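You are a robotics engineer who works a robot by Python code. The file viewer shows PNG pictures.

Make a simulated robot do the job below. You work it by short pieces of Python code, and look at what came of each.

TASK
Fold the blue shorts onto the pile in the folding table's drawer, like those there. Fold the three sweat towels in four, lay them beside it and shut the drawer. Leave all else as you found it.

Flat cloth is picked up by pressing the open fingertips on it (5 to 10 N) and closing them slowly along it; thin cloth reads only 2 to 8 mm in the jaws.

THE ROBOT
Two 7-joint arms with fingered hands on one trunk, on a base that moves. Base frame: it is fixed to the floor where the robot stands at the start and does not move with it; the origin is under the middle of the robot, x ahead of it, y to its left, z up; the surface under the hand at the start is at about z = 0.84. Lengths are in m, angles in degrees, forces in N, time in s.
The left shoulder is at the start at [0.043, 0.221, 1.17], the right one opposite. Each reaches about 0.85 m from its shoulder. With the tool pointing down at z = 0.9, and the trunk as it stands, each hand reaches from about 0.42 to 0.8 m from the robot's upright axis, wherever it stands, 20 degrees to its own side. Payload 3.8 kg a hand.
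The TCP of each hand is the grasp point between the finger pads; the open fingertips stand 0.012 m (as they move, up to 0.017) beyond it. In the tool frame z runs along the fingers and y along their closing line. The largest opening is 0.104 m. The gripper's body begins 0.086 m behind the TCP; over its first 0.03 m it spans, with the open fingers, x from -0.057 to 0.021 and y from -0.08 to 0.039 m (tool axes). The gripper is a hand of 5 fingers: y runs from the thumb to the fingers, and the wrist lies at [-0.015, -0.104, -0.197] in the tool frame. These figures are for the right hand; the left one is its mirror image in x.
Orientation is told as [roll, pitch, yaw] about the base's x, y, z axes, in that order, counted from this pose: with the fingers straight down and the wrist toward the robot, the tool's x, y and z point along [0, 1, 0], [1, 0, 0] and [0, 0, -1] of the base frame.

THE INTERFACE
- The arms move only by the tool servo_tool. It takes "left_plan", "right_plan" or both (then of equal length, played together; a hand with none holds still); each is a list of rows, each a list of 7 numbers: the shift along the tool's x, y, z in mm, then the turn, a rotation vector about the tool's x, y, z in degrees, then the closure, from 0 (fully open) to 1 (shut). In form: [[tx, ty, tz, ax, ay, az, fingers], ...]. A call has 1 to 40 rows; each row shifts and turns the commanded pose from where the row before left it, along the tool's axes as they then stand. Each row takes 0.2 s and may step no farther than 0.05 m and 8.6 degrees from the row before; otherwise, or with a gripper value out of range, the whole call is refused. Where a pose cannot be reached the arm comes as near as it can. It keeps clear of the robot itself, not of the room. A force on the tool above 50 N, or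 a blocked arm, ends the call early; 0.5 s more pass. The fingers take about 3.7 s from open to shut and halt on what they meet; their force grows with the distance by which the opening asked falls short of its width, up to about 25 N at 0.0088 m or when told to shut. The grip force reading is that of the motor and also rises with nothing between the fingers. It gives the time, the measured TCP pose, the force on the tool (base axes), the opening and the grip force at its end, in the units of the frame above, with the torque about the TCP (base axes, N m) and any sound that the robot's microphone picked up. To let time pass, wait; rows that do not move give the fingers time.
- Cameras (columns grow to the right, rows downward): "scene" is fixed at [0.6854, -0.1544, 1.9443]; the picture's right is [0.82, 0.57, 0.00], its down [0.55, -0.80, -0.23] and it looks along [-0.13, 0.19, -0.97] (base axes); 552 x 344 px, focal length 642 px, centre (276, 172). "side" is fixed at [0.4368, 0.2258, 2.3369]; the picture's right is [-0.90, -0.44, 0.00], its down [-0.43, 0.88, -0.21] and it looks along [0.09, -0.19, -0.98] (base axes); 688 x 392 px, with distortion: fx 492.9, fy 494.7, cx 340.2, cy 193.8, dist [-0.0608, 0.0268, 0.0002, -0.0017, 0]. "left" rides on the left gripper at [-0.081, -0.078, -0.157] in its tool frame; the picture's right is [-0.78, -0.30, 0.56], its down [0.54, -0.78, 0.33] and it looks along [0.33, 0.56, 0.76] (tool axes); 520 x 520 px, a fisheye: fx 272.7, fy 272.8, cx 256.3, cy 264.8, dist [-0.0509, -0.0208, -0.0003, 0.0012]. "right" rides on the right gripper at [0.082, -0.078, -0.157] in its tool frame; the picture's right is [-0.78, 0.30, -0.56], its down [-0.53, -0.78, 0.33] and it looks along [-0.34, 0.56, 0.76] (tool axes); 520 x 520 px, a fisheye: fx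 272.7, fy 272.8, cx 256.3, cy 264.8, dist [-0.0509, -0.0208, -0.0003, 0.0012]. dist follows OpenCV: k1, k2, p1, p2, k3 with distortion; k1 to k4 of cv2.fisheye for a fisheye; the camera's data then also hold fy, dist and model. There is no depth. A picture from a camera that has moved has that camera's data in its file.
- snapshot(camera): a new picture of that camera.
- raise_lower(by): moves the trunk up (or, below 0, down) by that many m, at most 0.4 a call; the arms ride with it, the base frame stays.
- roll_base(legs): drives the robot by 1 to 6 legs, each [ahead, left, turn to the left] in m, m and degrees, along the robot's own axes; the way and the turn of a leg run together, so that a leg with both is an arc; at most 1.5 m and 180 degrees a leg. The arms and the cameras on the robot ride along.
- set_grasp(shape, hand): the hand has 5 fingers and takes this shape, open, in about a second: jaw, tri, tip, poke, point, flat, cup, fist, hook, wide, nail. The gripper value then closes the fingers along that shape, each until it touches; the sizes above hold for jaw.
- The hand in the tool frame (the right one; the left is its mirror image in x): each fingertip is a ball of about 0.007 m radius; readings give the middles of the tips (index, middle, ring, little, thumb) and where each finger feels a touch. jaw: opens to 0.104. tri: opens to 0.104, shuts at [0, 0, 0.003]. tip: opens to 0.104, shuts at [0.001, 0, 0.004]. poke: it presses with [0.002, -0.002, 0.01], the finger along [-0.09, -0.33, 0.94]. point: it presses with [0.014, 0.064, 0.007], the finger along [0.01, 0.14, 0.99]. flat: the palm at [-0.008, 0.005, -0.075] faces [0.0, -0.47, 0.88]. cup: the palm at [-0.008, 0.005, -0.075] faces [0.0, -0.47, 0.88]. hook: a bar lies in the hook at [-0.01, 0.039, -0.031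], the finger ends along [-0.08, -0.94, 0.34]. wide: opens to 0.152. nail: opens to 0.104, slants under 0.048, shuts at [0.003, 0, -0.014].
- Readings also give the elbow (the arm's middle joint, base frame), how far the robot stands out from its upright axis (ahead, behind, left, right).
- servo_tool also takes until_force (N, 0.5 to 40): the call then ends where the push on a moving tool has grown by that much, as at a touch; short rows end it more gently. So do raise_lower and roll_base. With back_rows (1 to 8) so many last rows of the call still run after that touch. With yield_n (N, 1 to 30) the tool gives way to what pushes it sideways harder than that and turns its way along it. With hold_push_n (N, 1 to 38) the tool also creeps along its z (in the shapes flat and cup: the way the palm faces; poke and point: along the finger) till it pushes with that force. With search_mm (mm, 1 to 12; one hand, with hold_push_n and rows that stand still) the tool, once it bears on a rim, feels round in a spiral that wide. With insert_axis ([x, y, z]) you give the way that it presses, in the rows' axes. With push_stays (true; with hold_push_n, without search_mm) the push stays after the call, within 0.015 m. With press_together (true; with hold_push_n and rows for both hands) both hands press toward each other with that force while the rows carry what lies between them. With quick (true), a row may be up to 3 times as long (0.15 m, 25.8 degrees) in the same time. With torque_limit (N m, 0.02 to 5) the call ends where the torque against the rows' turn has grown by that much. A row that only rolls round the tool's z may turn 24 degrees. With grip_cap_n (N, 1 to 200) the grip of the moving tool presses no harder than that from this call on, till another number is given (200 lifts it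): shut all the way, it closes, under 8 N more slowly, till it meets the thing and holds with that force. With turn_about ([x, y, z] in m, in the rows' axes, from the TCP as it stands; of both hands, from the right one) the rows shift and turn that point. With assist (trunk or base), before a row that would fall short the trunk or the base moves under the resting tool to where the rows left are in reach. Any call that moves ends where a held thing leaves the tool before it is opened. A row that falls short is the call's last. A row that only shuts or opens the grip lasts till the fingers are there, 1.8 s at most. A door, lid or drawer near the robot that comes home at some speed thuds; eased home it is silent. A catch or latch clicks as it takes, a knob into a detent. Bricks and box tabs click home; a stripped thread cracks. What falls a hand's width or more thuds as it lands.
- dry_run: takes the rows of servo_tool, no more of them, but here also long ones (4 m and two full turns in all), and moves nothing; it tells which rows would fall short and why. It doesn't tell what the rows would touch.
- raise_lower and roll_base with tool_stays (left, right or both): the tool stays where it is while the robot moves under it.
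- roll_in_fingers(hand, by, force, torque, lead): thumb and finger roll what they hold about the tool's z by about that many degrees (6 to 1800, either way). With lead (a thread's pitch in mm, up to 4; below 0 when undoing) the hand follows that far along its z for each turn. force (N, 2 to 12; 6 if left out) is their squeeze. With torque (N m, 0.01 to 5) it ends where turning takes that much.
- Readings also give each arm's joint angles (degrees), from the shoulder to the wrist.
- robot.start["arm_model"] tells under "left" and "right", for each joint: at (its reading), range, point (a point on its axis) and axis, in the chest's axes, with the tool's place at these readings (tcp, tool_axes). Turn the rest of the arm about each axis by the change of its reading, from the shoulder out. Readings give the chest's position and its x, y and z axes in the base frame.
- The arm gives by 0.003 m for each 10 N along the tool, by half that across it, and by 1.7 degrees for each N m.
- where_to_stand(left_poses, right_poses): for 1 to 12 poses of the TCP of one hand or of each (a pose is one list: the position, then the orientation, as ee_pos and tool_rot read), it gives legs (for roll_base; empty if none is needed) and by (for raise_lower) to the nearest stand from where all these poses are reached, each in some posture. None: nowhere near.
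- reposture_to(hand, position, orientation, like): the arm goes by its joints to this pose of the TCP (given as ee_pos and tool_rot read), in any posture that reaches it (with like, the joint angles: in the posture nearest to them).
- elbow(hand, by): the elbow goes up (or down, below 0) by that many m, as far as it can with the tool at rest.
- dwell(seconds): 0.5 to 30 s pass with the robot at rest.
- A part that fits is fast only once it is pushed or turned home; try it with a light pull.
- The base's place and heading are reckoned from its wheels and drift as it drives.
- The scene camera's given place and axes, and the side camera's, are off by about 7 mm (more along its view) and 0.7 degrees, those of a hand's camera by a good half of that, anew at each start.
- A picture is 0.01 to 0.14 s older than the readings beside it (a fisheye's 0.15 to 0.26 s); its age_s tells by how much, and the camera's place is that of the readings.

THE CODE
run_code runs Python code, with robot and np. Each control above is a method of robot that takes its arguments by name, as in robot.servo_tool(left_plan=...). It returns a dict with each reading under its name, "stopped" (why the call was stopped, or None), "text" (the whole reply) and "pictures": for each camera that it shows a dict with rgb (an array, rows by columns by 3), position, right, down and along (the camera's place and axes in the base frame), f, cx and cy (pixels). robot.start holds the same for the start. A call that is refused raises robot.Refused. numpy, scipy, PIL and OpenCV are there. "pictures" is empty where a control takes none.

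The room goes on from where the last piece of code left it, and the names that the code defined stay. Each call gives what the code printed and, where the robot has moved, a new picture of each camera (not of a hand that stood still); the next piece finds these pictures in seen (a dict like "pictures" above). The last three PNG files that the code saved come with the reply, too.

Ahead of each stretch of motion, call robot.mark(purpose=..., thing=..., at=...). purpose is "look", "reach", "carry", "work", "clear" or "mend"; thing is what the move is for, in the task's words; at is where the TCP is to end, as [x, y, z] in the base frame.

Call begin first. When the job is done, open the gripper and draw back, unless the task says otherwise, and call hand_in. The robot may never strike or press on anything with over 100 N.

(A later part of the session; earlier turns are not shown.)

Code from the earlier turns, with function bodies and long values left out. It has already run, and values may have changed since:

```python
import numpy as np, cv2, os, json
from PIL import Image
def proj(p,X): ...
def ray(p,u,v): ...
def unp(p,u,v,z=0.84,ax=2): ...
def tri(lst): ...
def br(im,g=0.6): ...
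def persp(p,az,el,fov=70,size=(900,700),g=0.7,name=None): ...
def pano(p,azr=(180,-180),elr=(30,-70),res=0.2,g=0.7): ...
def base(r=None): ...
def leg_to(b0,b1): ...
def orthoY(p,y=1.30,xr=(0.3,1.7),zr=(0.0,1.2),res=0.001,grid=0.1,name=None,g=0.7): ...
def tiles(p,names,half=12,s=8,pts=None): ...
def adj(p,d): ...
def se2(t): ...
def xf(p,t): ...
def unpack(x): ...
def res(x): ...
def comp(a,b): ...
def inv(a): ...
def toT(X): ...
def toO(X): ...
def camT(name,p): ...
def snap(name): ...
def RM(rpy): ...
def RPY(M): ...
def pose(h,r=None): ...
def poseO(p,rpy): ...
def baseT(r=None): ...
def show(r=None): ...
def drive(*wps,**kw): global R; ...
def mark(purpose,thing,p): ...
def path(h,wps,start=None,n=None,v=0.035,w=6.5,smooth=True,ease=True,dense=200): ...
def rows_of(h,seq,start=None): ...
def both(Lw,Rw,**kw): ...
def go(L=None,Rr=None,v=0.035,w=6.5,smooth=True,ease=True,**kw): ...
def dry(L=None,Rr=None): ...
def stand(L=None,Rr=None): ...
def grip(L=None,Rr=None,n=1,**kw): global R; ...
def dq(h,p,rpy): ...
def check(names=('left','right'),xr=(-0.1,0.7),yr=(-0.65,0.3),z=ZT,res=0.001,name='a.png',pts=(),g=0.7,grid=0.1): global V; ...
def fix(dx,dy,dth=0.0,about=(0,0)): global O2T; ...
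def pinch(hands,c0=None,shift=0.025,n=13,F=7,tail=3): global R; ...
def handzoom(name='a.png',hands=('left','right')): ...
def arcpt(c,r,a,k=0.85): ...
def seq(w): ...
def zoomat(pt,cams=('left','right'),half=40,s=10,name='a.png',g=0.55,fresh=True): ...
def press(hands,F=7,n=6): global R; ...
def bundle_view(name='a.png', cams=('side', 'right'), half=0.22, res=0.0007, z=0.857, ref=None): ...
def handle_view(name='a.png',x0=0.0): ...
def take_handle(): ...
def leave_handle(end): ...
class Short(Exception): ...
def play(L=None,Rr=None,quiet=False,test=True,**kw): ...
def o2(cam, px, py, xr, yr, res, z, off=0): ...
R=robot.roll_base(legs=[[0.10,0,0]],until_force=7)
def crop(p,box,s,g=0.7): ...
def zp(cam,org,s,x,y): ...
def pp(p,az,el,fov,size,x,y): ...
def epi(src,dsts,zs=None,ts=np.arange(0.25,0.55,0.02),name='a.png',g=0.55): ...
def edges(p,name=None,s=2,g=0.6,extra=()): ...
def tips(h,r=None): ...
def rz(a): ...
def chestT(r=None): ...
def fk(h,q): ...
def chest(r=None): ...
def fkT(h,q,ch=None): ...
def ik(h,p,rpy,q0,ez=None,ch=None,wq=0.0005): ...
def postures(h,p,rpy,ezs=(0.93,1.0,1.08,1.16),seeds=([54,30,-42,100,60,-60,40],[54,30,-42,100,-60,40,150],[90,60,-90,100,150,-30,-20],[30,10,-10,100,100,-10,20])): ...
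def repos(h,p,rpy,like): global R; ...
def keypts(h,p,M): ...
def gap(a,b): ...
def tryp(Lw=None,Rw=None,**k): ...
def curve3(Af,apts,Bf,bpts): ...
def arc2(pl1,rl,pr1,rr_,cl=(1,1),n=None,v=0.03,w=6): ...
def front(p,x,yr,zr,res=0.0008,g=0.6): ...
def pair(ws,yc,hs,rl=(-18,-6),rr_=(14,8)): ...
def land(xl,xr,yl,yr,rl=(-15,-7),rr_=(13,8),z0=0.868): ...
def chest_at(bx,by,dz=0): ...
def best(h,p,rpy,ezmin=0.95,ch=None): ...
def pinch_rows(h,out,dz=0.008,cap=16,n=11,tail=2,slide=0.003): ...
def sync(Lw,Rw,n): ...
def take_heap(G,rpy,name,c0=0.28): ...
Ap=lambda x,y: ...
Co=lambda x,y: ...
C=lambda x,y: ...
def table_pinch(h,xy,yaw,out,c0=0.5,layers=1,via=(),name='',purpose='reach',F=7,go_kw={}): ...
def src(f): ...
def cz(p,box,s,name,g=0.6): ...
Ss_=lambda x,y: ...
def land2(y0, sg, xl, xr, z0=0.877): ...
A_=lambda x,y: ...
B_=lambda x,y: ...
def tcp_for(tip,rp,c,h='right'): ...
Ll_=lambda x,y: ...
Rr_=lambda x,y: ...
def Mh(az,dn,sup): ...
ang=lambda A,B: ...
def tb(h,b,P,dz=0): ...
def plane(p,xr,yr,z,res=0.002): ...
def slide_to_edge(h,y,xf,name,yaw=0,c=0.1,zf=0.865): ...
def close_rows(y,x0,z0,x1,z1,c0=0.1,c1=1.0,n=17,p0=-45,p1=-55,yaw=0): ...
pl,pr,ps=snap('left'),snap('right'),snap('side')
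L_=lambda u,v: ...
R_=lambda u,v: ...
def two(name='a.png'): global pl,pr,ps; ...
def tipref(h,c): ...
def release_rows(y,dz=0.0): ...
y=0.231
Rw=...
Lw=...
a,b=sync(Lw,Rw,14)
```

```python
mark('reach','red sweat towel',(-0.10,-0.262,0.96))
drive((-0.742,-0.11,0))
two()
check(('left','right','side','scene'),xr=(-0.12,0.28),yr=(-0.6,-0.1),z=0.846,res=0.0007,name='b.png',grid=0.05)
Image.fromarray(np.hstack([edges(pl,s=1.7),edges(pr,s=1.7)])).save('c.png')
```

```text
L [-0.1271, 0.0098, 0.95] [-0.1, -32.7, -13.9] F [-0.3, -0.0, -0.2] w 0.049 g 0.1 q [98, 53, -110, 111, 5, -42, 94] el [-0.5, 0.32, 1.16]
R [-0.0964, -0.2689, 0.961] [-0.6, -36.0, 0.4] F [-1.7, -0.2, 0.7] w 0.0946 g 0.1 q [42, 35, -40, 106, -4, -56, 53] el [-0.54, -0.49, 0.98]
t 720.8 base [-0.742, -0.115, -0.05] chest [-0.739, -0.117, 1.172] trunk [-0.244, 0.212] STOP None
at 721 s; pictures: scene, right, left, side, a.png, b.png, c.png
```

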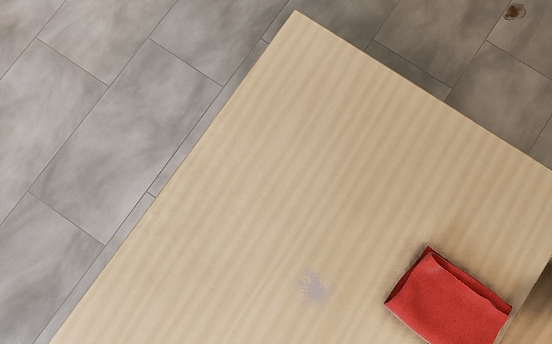

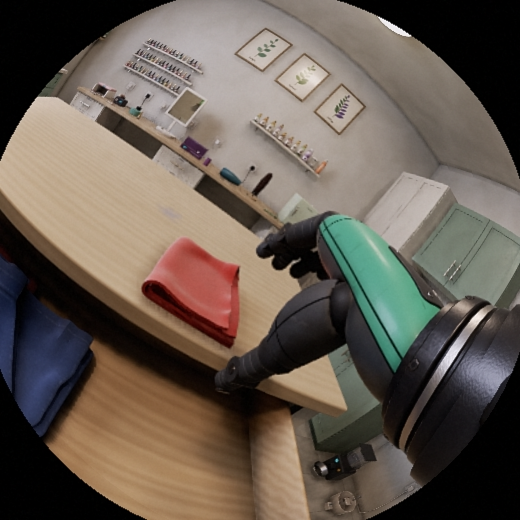

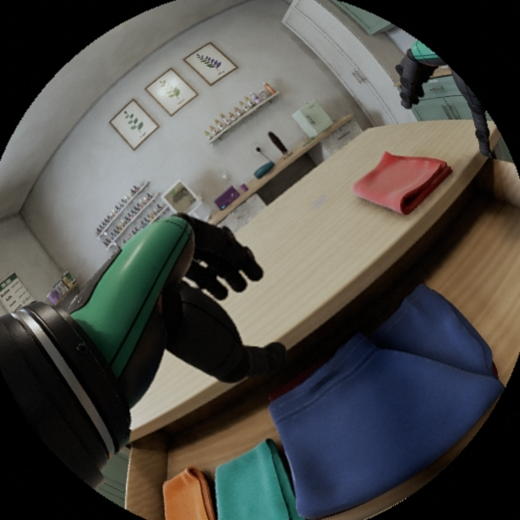

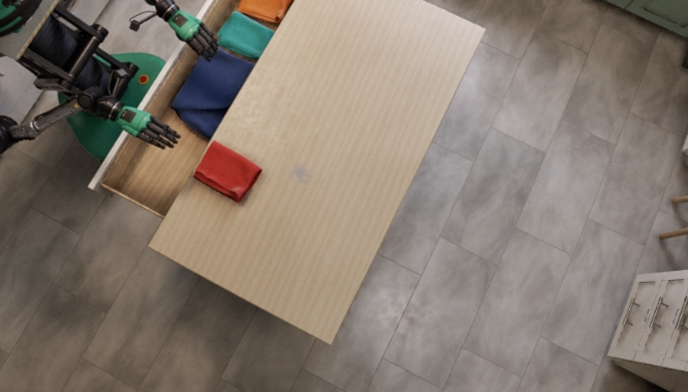

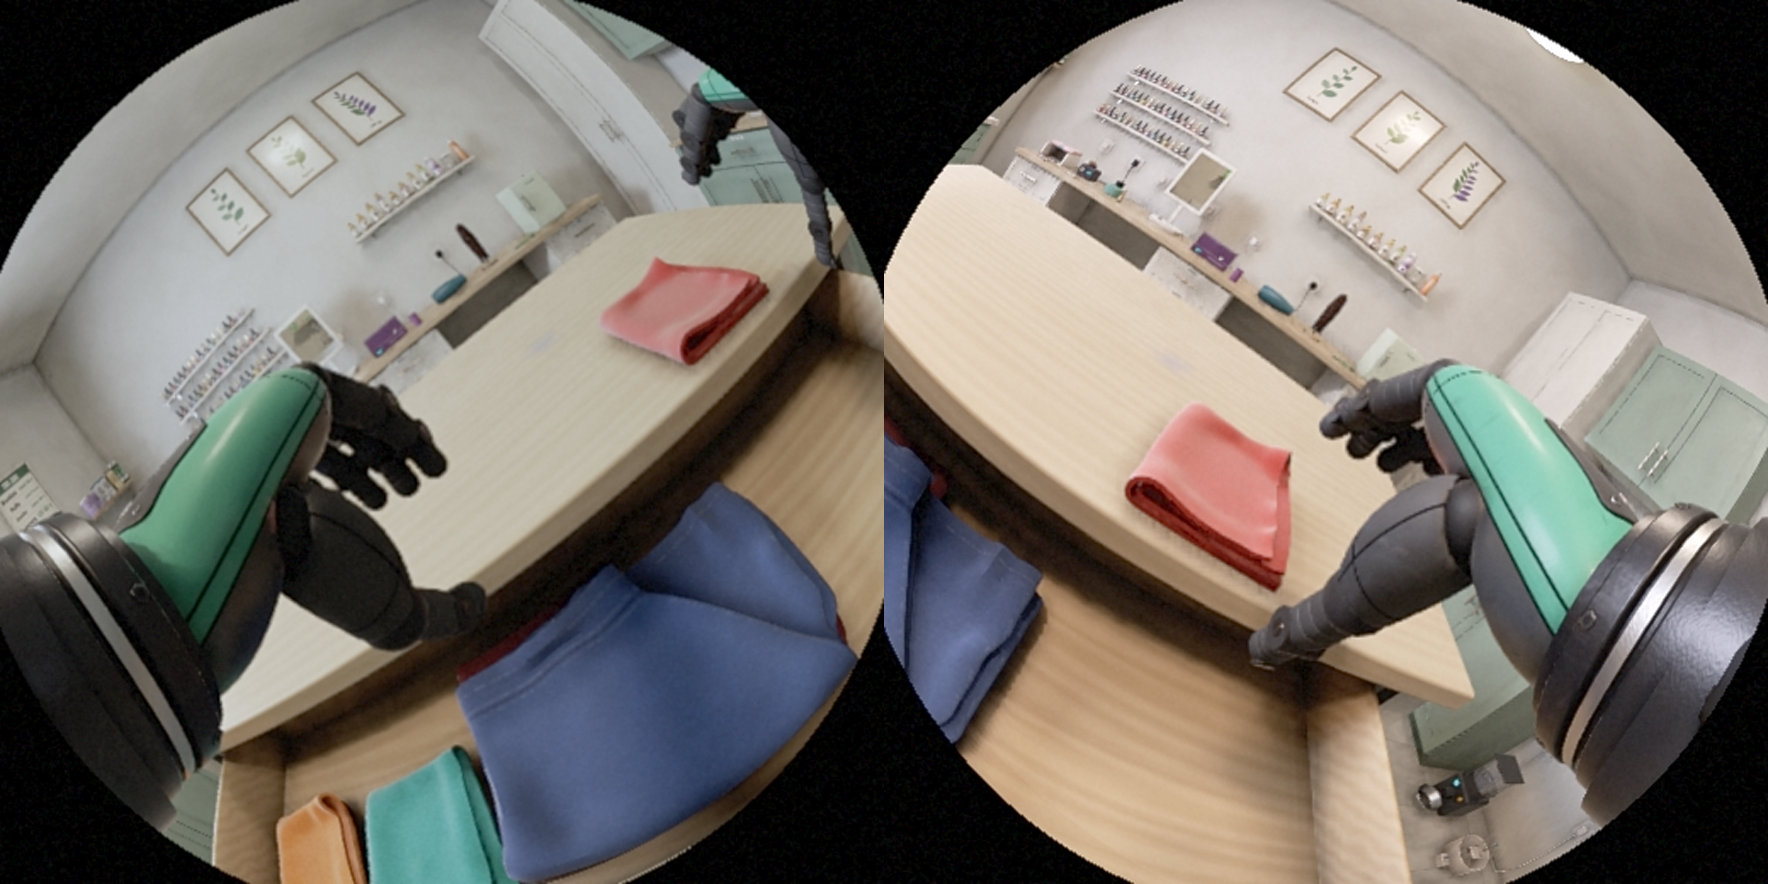

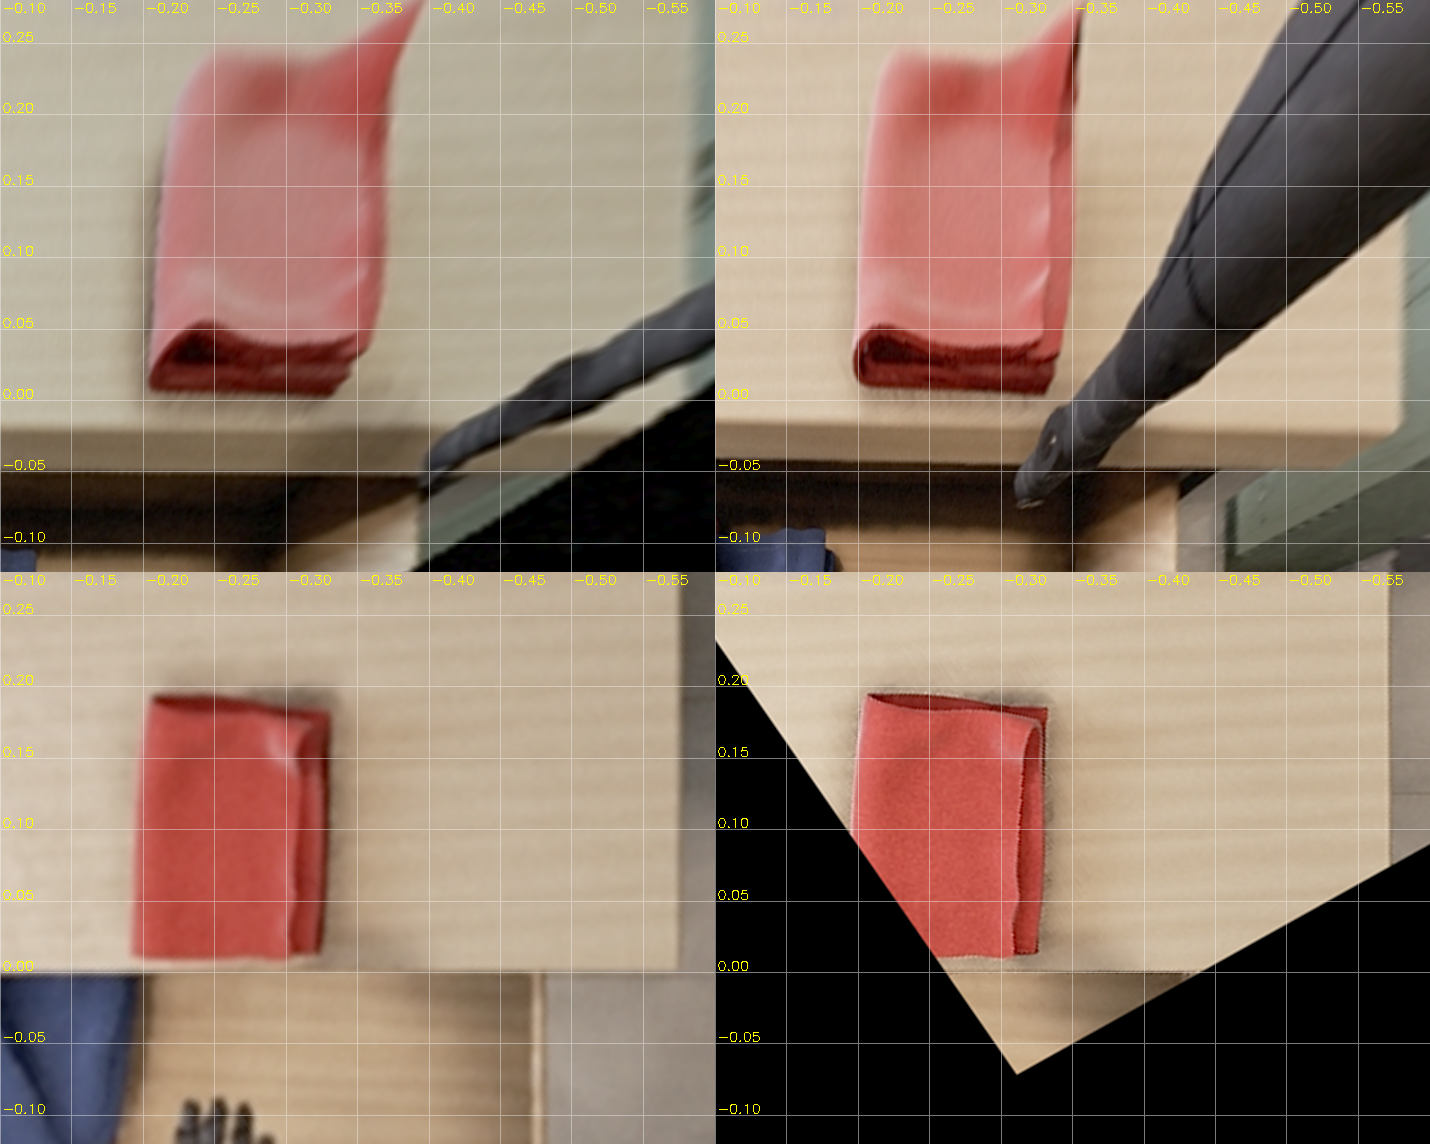

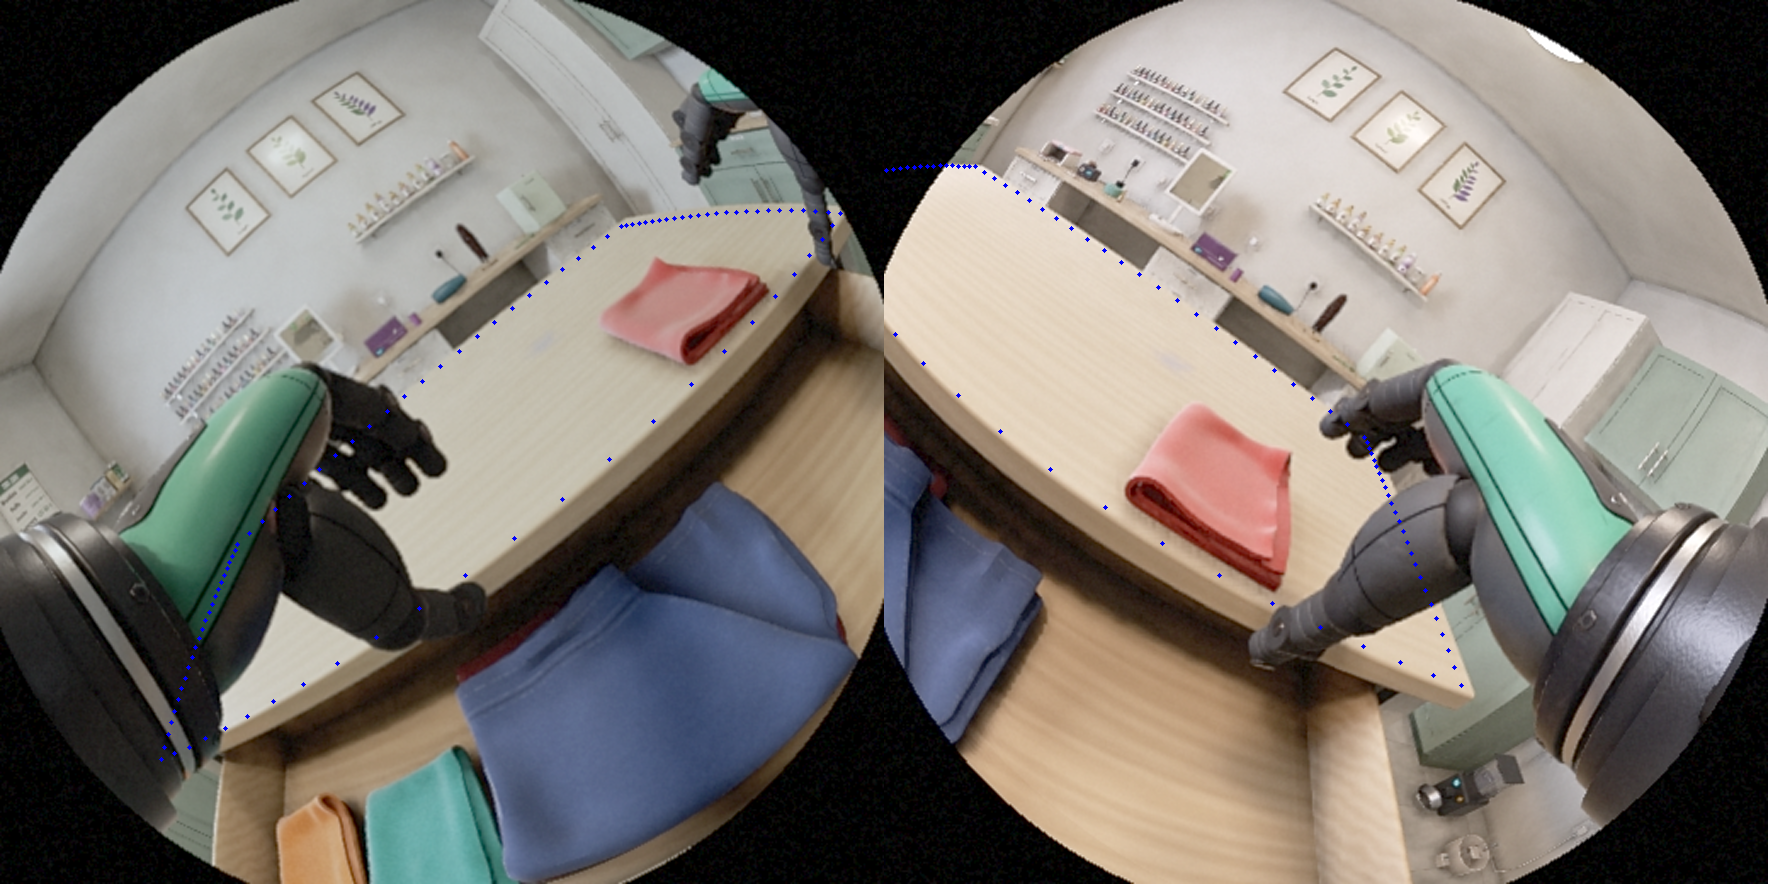

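```python
slide_to_edge('right',-0.268,0.042,'red sweat towel',yaw=0,c=0.1,zf=0.868)
t0=tipref('right',0.1); print(t0)
if R['stopped'] and 0.858<t0[2]<0.874:
    e=tcp_for((0.0,t0[1],t0[2]-0.0007),(0,-45,0),0.1)
    mark('work','red sweat towel',e)
    go(Rr=[(e,(0,-45,0),0.1)],v=0.007)
print(tips('right').round(3))
two()
zoomat((-0.015,-0.268,0.845),cams=('left','right'),half=70,s=6,name='c.png')
check(('side','scene'),xr=(-0.1,0.2),yr=(-0.4,-0.13),z=0.846,res=0.0004,name='b.png',grid=0.02,pts=[tuple(t) for t in tips('right')[:3]])
```

```text
L [-0.1273, 0.0082, 0.9501] [0.0, -32.7, -13.9] F [0.0, -0.2, 0.1] w 0.049 g 0.1 q [98, 53, -110, 111, 5, -42, 94] el [-0.5, 0.32, 1.16]
R [0.0009, -0.2687, 0.8322] [0.1, -45.3, -0.3] F [-2.2, -0.2, 3.2] w 0.0958 g 0.1 q [41, 15, -36, 63, -49, -23, 82] el [-0.52, -0.4, 0.94]
t 724.3 base [-0.742, -0.115, -0.05] chest [-0.739, -0.118, 1.172] trunk [-0.244, 0.212] STOP stopped in row 6 (right hand): the force on the tool changed by as much as was asked; the commanded pose now lies on the row's line, as far along as the tool got
  >> right joints allow a turn about the tool's z of: [100.0, -110.0] | stopped in row 6 (right hand): the force on the tool changed by as much as was asked; the commanded pose now lies on the row's line, as far along as the tool got
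[[ 0.042 -0.263  0.868]
 [ 0.042 -0.28   0.868]
 [ 0.04  -0.297  0.871]
 [ 0.027 -0.312  0.881]
 [-0.036 -0.269  0.791]] None
[ 0.04191836 -0.26886308  0.86798284]
L [-0.1271, 0.0082, 0.9501] [0.0, -32.7, -13.9] F [0.2, -0.2, 0.2] w 0.049 g 0.1 q [98, 53, -110, 111, 5, -42, 94] el [-0.5, 0.32, 1.16]
R [-0.0417, -0.2684, 0.8317] [0.2, -44.7, 0.3] F [-0.3, -0.3, 3.8] w 0.0942 g 0.0 q [34, 20, -36, 77, -42, -28, 76] el [-0.55, -0.42, 0.93]
t 726.3 base [-0.742, -0.115, -0.05] chest [-0.738, -0.118, 1.172] trunk [-0.244, 0.212] STOP None
  >> right joints allow a turn about the tool's z of: [170.0, -330.0]
[[-0.    -0.262  0.867]
 [-0.001 -0.28   0.867]
 [-0.002 -0.296  0.87 ]
 [-0.014 -0.311  0.881]
 [-0.079 -0.269  0.791]]
at 726 s; pictures: scene, right, side, a.png, c.png, b.png
```

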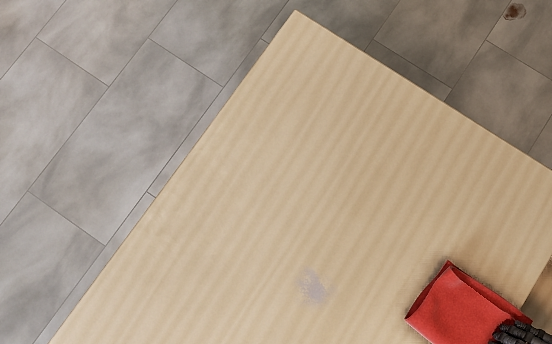

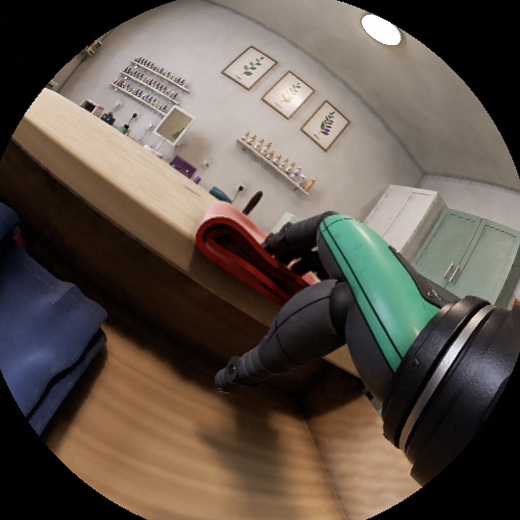

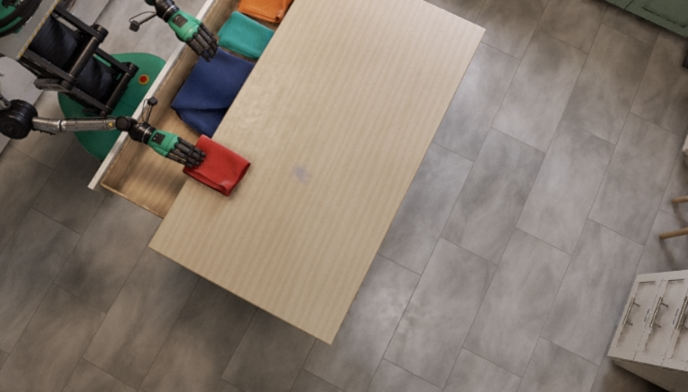

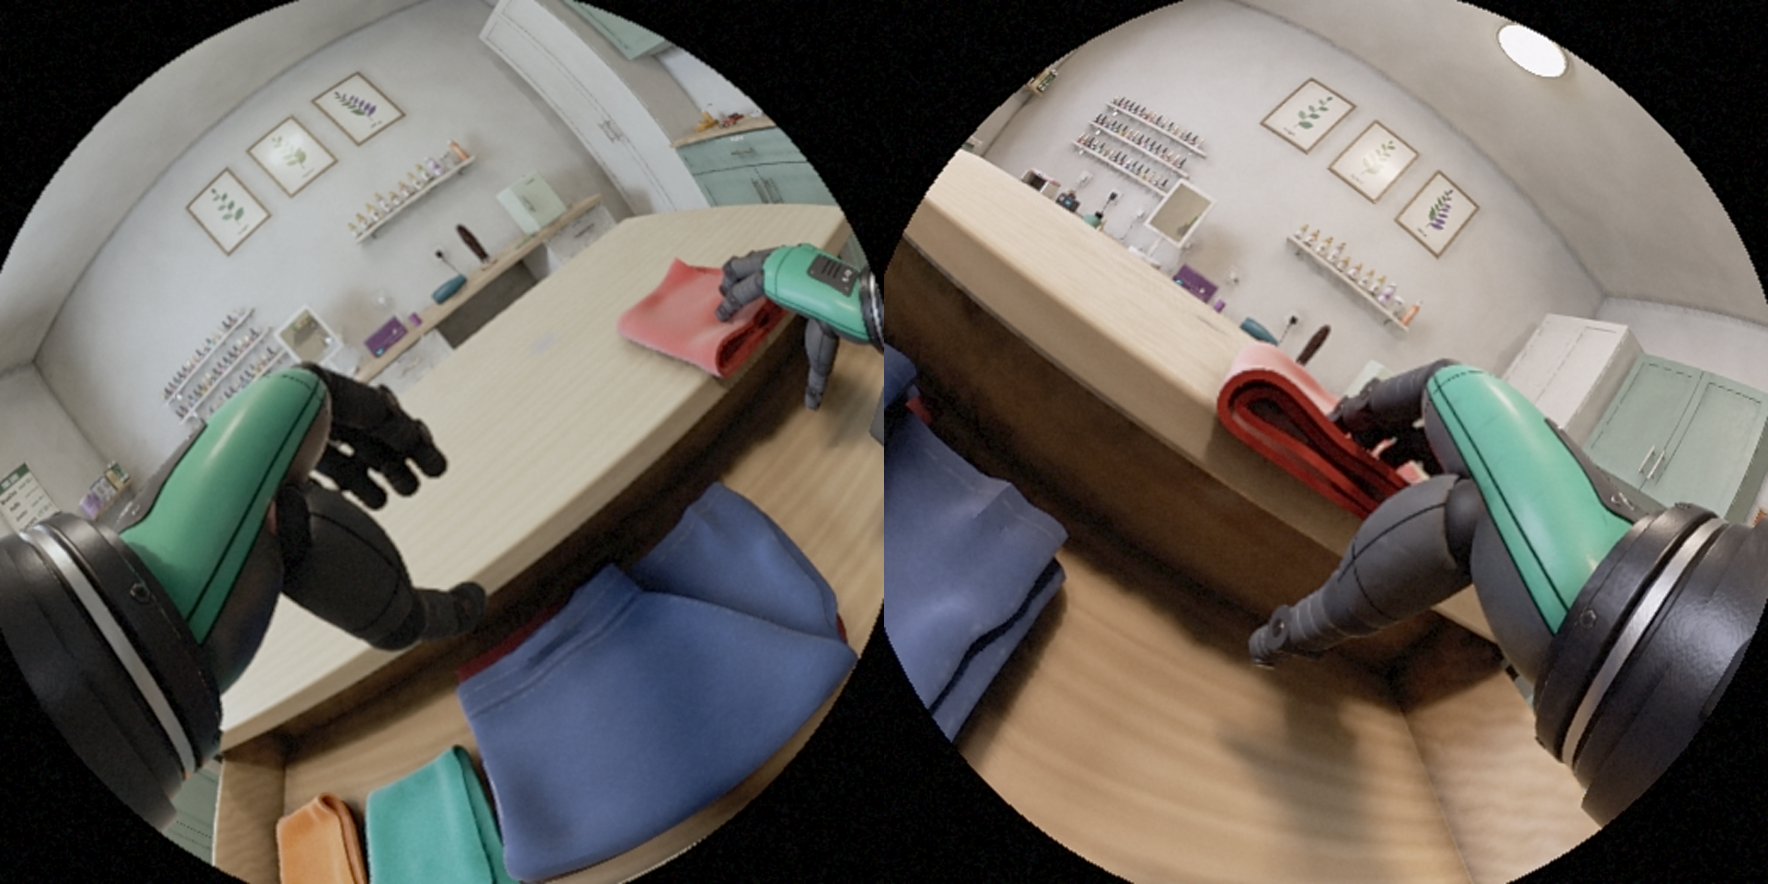

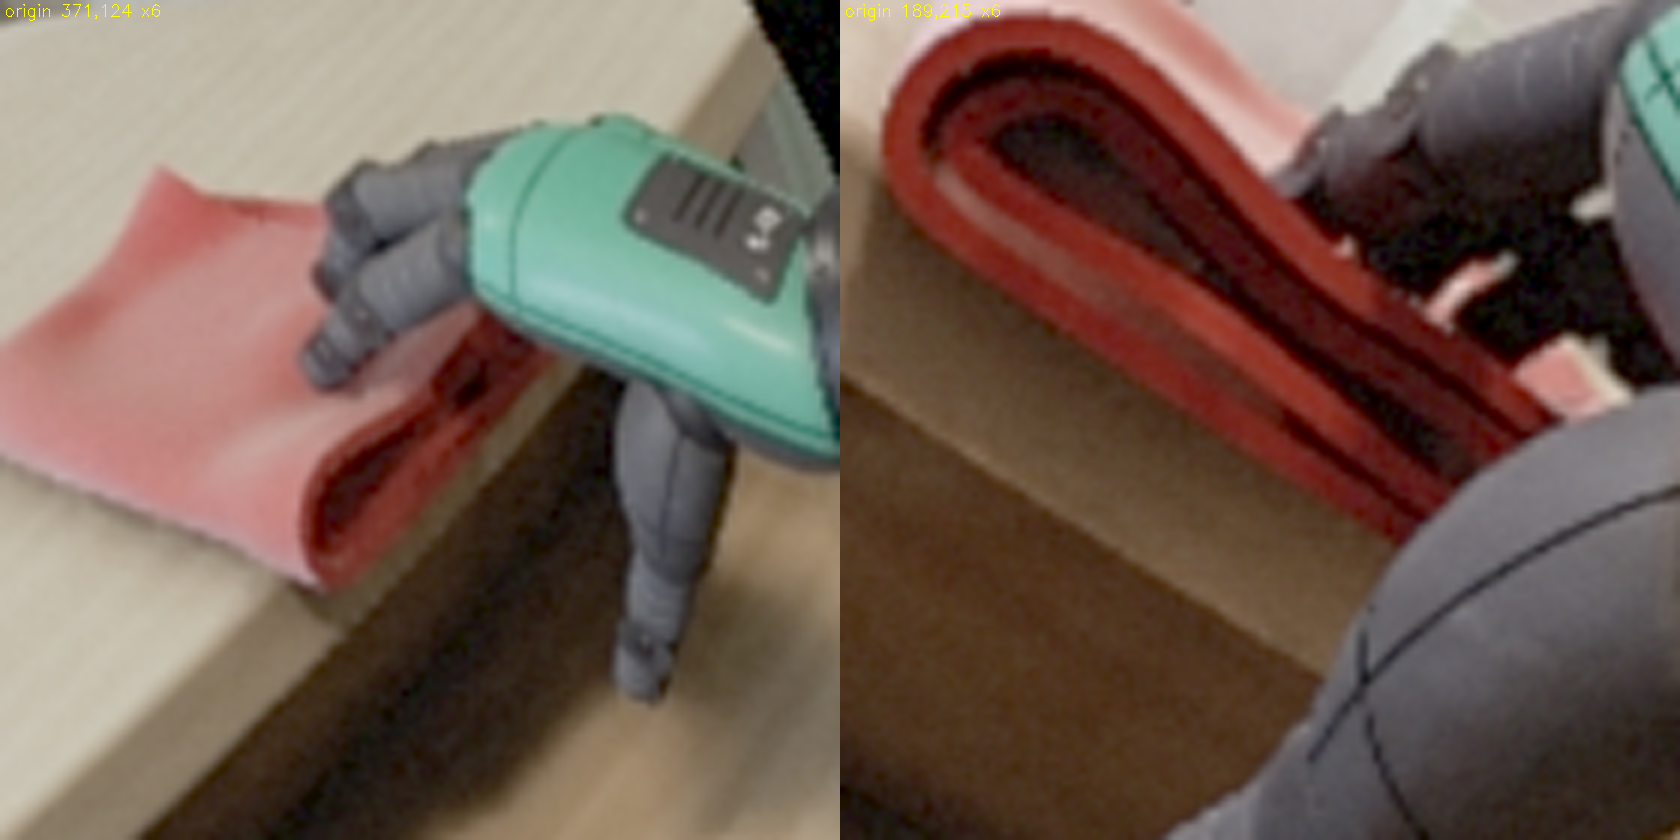

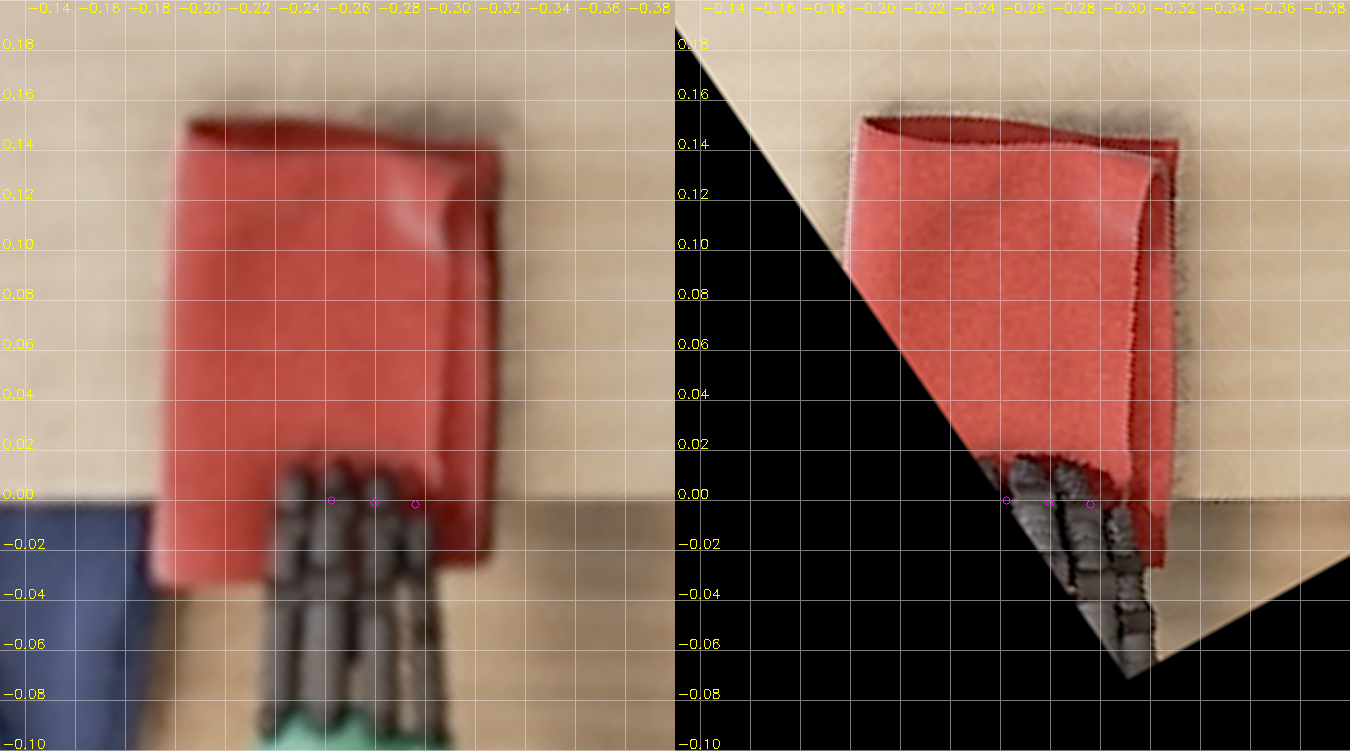

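```python
W=close_rows(-0.2685,-0.003,0.867,-0.012,0.871,c0=0.1,n=17)
mark('reach','red sweat towel',W[-1][0])
play(None,seq(W)+seq(W[-1:])*2)
print(tips('right').round(3))
zoomat((-0.02,-0.268,0.85),cams=('left','right'),half=70,s=6,name='c.png')
```

```text
L [-0.1271, 0.0081, 0.9501] [0.0, -32.7, -13.9] F [0.0, 0.0, 0.2] w 0.049 g 0.0 q [98, 53, -110, 111, 5, -42, 94] el [-0.5, 0.32, 1.16]
R [-0.0224, -0.2693, 0.8635] [-0.2, -55.1, 0.0] F [-2.3, -0.7, 4.0] w 0.0049 g 25.2 q [33, 15, -31, 72, -72, -23, 97] el [-0.55, -0.4, 0.92]
t 730.9 base [-0.742, -0.115, -0.05] chest [-0.738, -0.118, 1.172] trunk [-0.244, 0.212] STOP None
  >> left_mean force: [-0.12, 0.09, 0.19] | right_mean force: [1.89, 0.24, 3.48] | right joints allow a turn about the tool's z of: [170.0, -320.0]
[[-0.013 -0.262  0.868]
 [-0.014 -0.28   0.869]
 [-0.018 -0.298  0.869]
 [-0.029 -0.313  0.875]
 [-0.026 -0.268  0.855]]
at 731 s; pictures: scene, right, side, c.png
```

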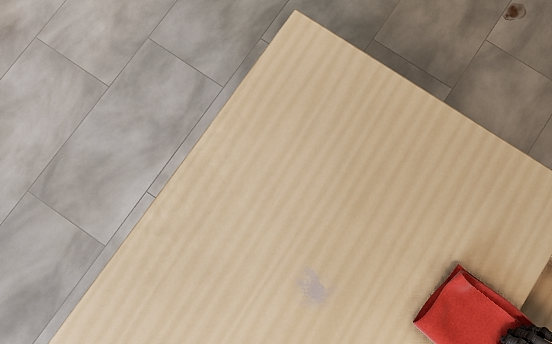

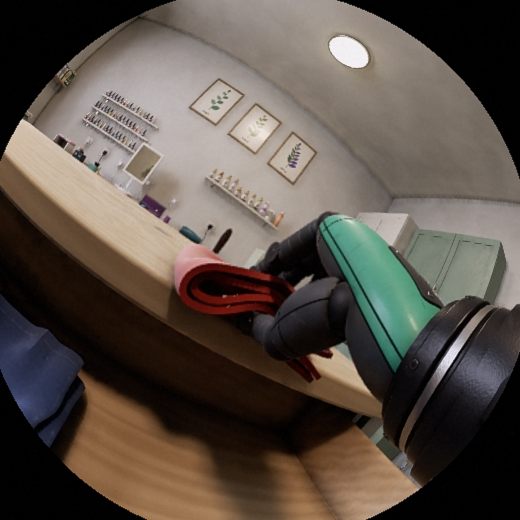

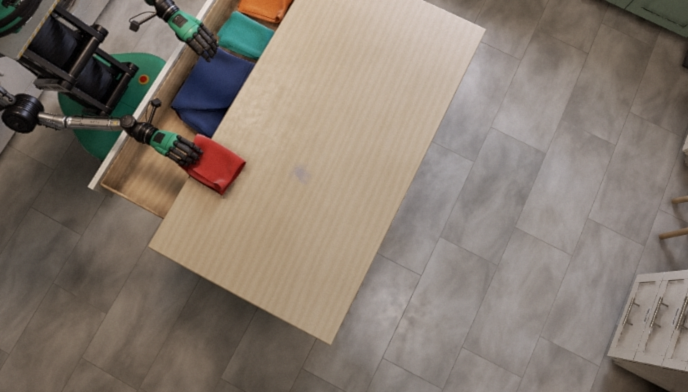

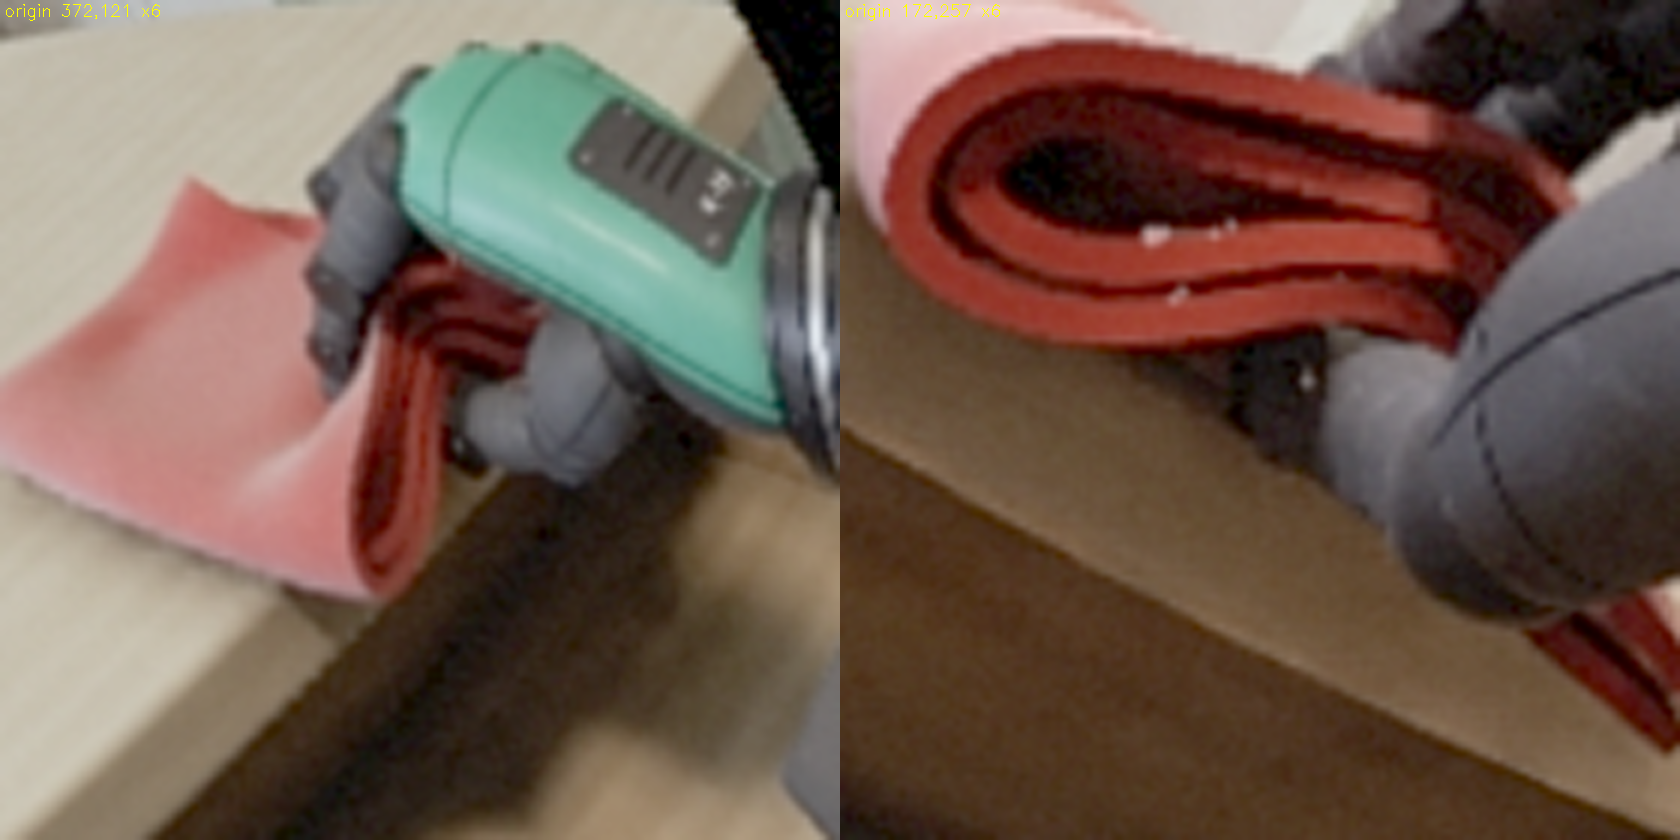

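```python
y=-0.27
mark('carry','red sweat towel',(-0.10,y,0.935))
go(Rr=[((-0.035,y,0.905),(0,-50,0),1),((-0.055,y,0.968),(0,-42,0),1),((-0.085,y,0.982),(0,-34,0),1),((-0.10,y,0.965),(0,-29,0),1),((-0.10,y,0.935),(0,-27,0),1)],v=0.017,w=3)
two()
```

```text
L [-0.1268, 0.008, 0.9499] [0.0, -32.7, -13.9] F [0.1, 0.1, 0.0] w 0.049 g 0.1 q [98, 53, -110, 111, 5, -42, 94] el [-0.5, 0.32, 1.16]
R [-0.0997, -0.2691, 0.9339] [0.1, -27.1, -0.1] F [-1.0, -0.4, 0.5] w 0.0015 g 25.0 q [43, 33, -39, 103, 5, -61, 47] el [-0.53, -0.48, 0.97]
t 734.8 base [-0.742, -0.115, -0.05] chest [-0.738, -0.118, 1.172] trunk [-0.244, 0.212] STOP None
  >> right joints allow a turn about the tool's z of: [170.0, -200.0]
at 735 s; pictures: scene, right, side, a.png
```

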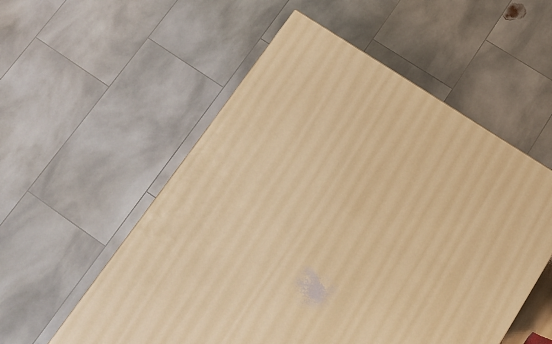

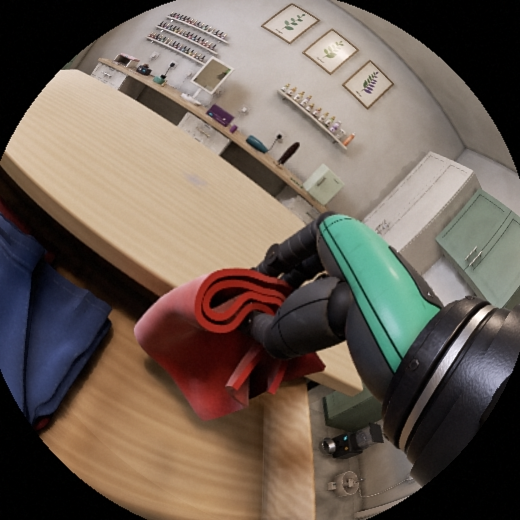

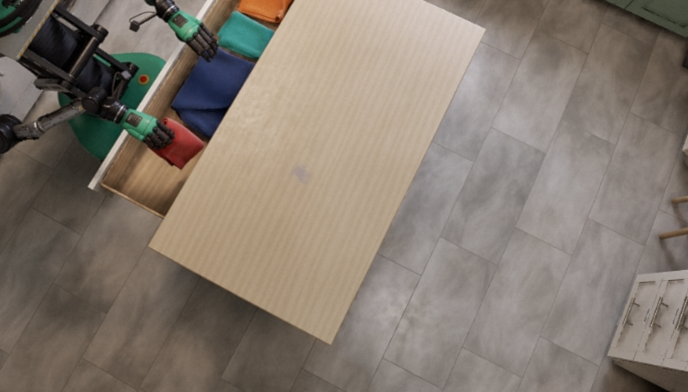

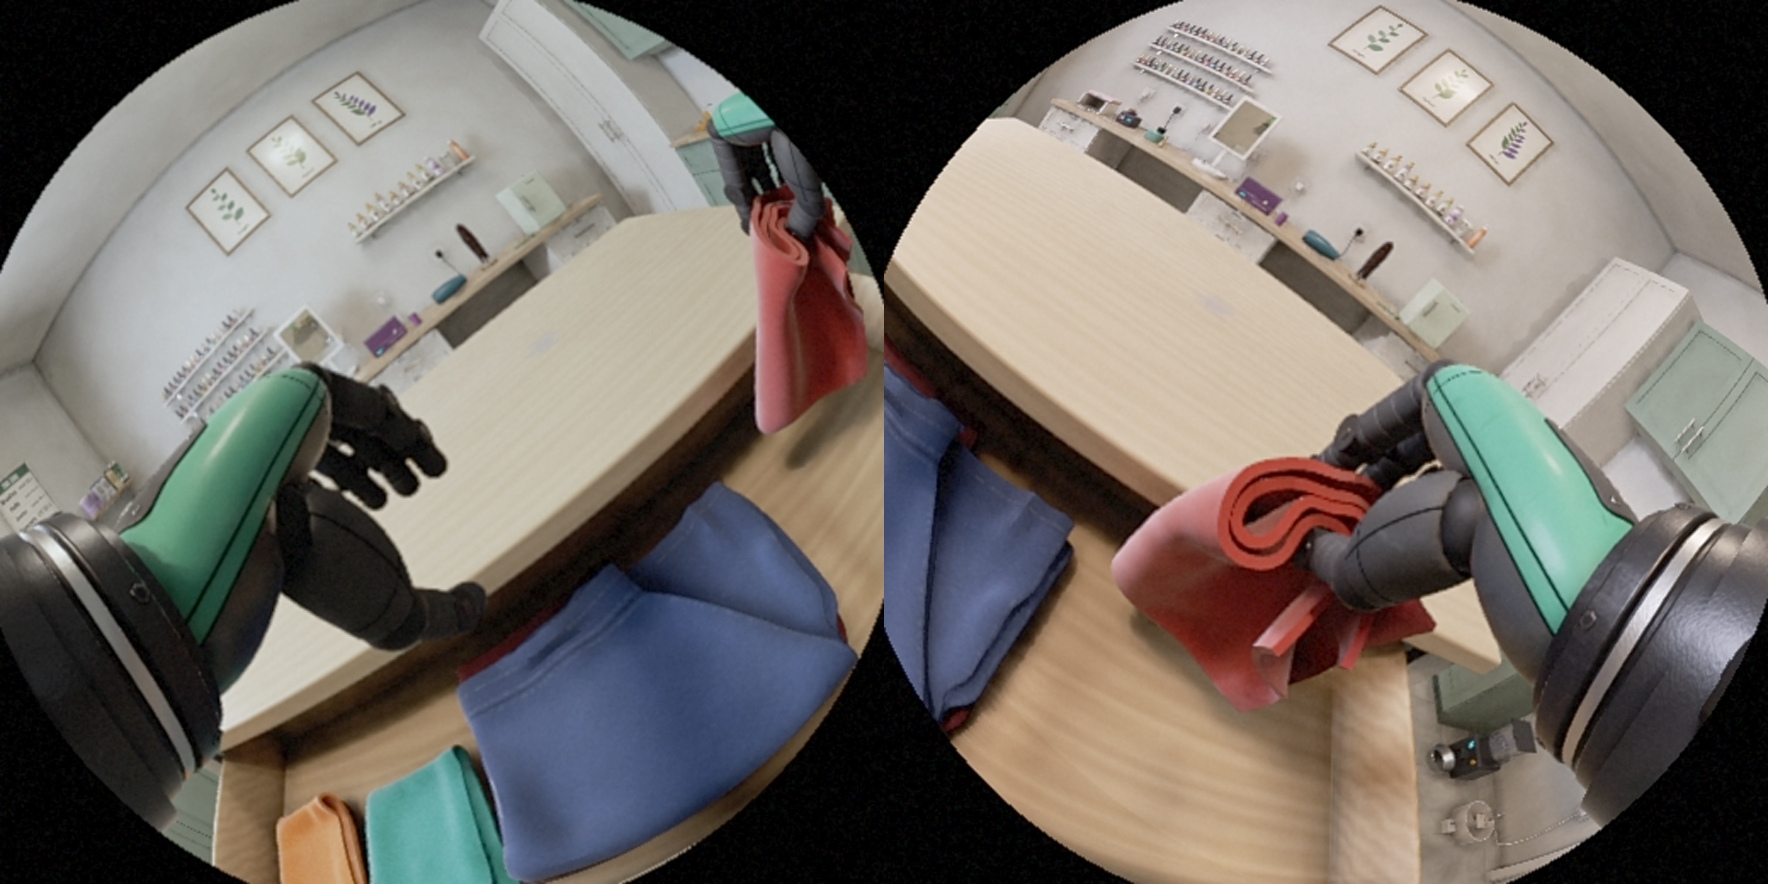

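```python
a=cv2.resize(br(pl['rgb'][90:266,410:520],0.6),None,fx=5,fy=5,interpolation=cv2.INTER_CUBIC)
b=cv2.resize(br(pr['rgb'][250:426,120:340],0.5),None,fx=5,fy=5,interpolation=cv2.INTER_CUBIC)
Image.fromarray(np.hstack([a[:880],b])).save('a.png')
cz(ps,(110,90,230,190),9,'b.png',0.6)
for n,a,b in [('spine bottom',(768,432),(1112,572)),('free bottom',(865,372),(1245,710)),('bottom layer corner',(848,280),(1262,652))]:
    X,e=tri([(pl,a[0]/1.7,a[1]/1.7),(pr,(b[0]-884)/1.7,b[1]/1.7)]); print(n,X.round(3),np.round(e,1))
for n,uv,z in [('pile',(1073,525),0.735),('pile',(1073,560),0.715),('pile',(1000,670),0.715),('pile',(950,730),0.715),('wall',(1332,700),0.70),('wall',(1332,870),0.70)]:
    print(n,unp(pr,(uv[0]-884)/1.7,uv[1]/1.7,z).round(3))
```

```text
spine bottom [-0.061 -0.214  0.79 ] [0.9 1.2]
free bottom [-0.113 -0.328  0.785] [1.  1.6]
bottom layer corner [-0.153 -0.262  0.912] [1.5 2.7]
pile [-0.003 -0.175  0.735]
pile [-0.02  -0.188  0.715]
pile [-0.144 -0.171  0.715]
pile [-0.215 -0.15   0.715]
wall [-0.028 -0.476  0.7  ]
wall [-0.23  -0.476  0.7  ]
at 735 s; pictures: a.png, b.png
```

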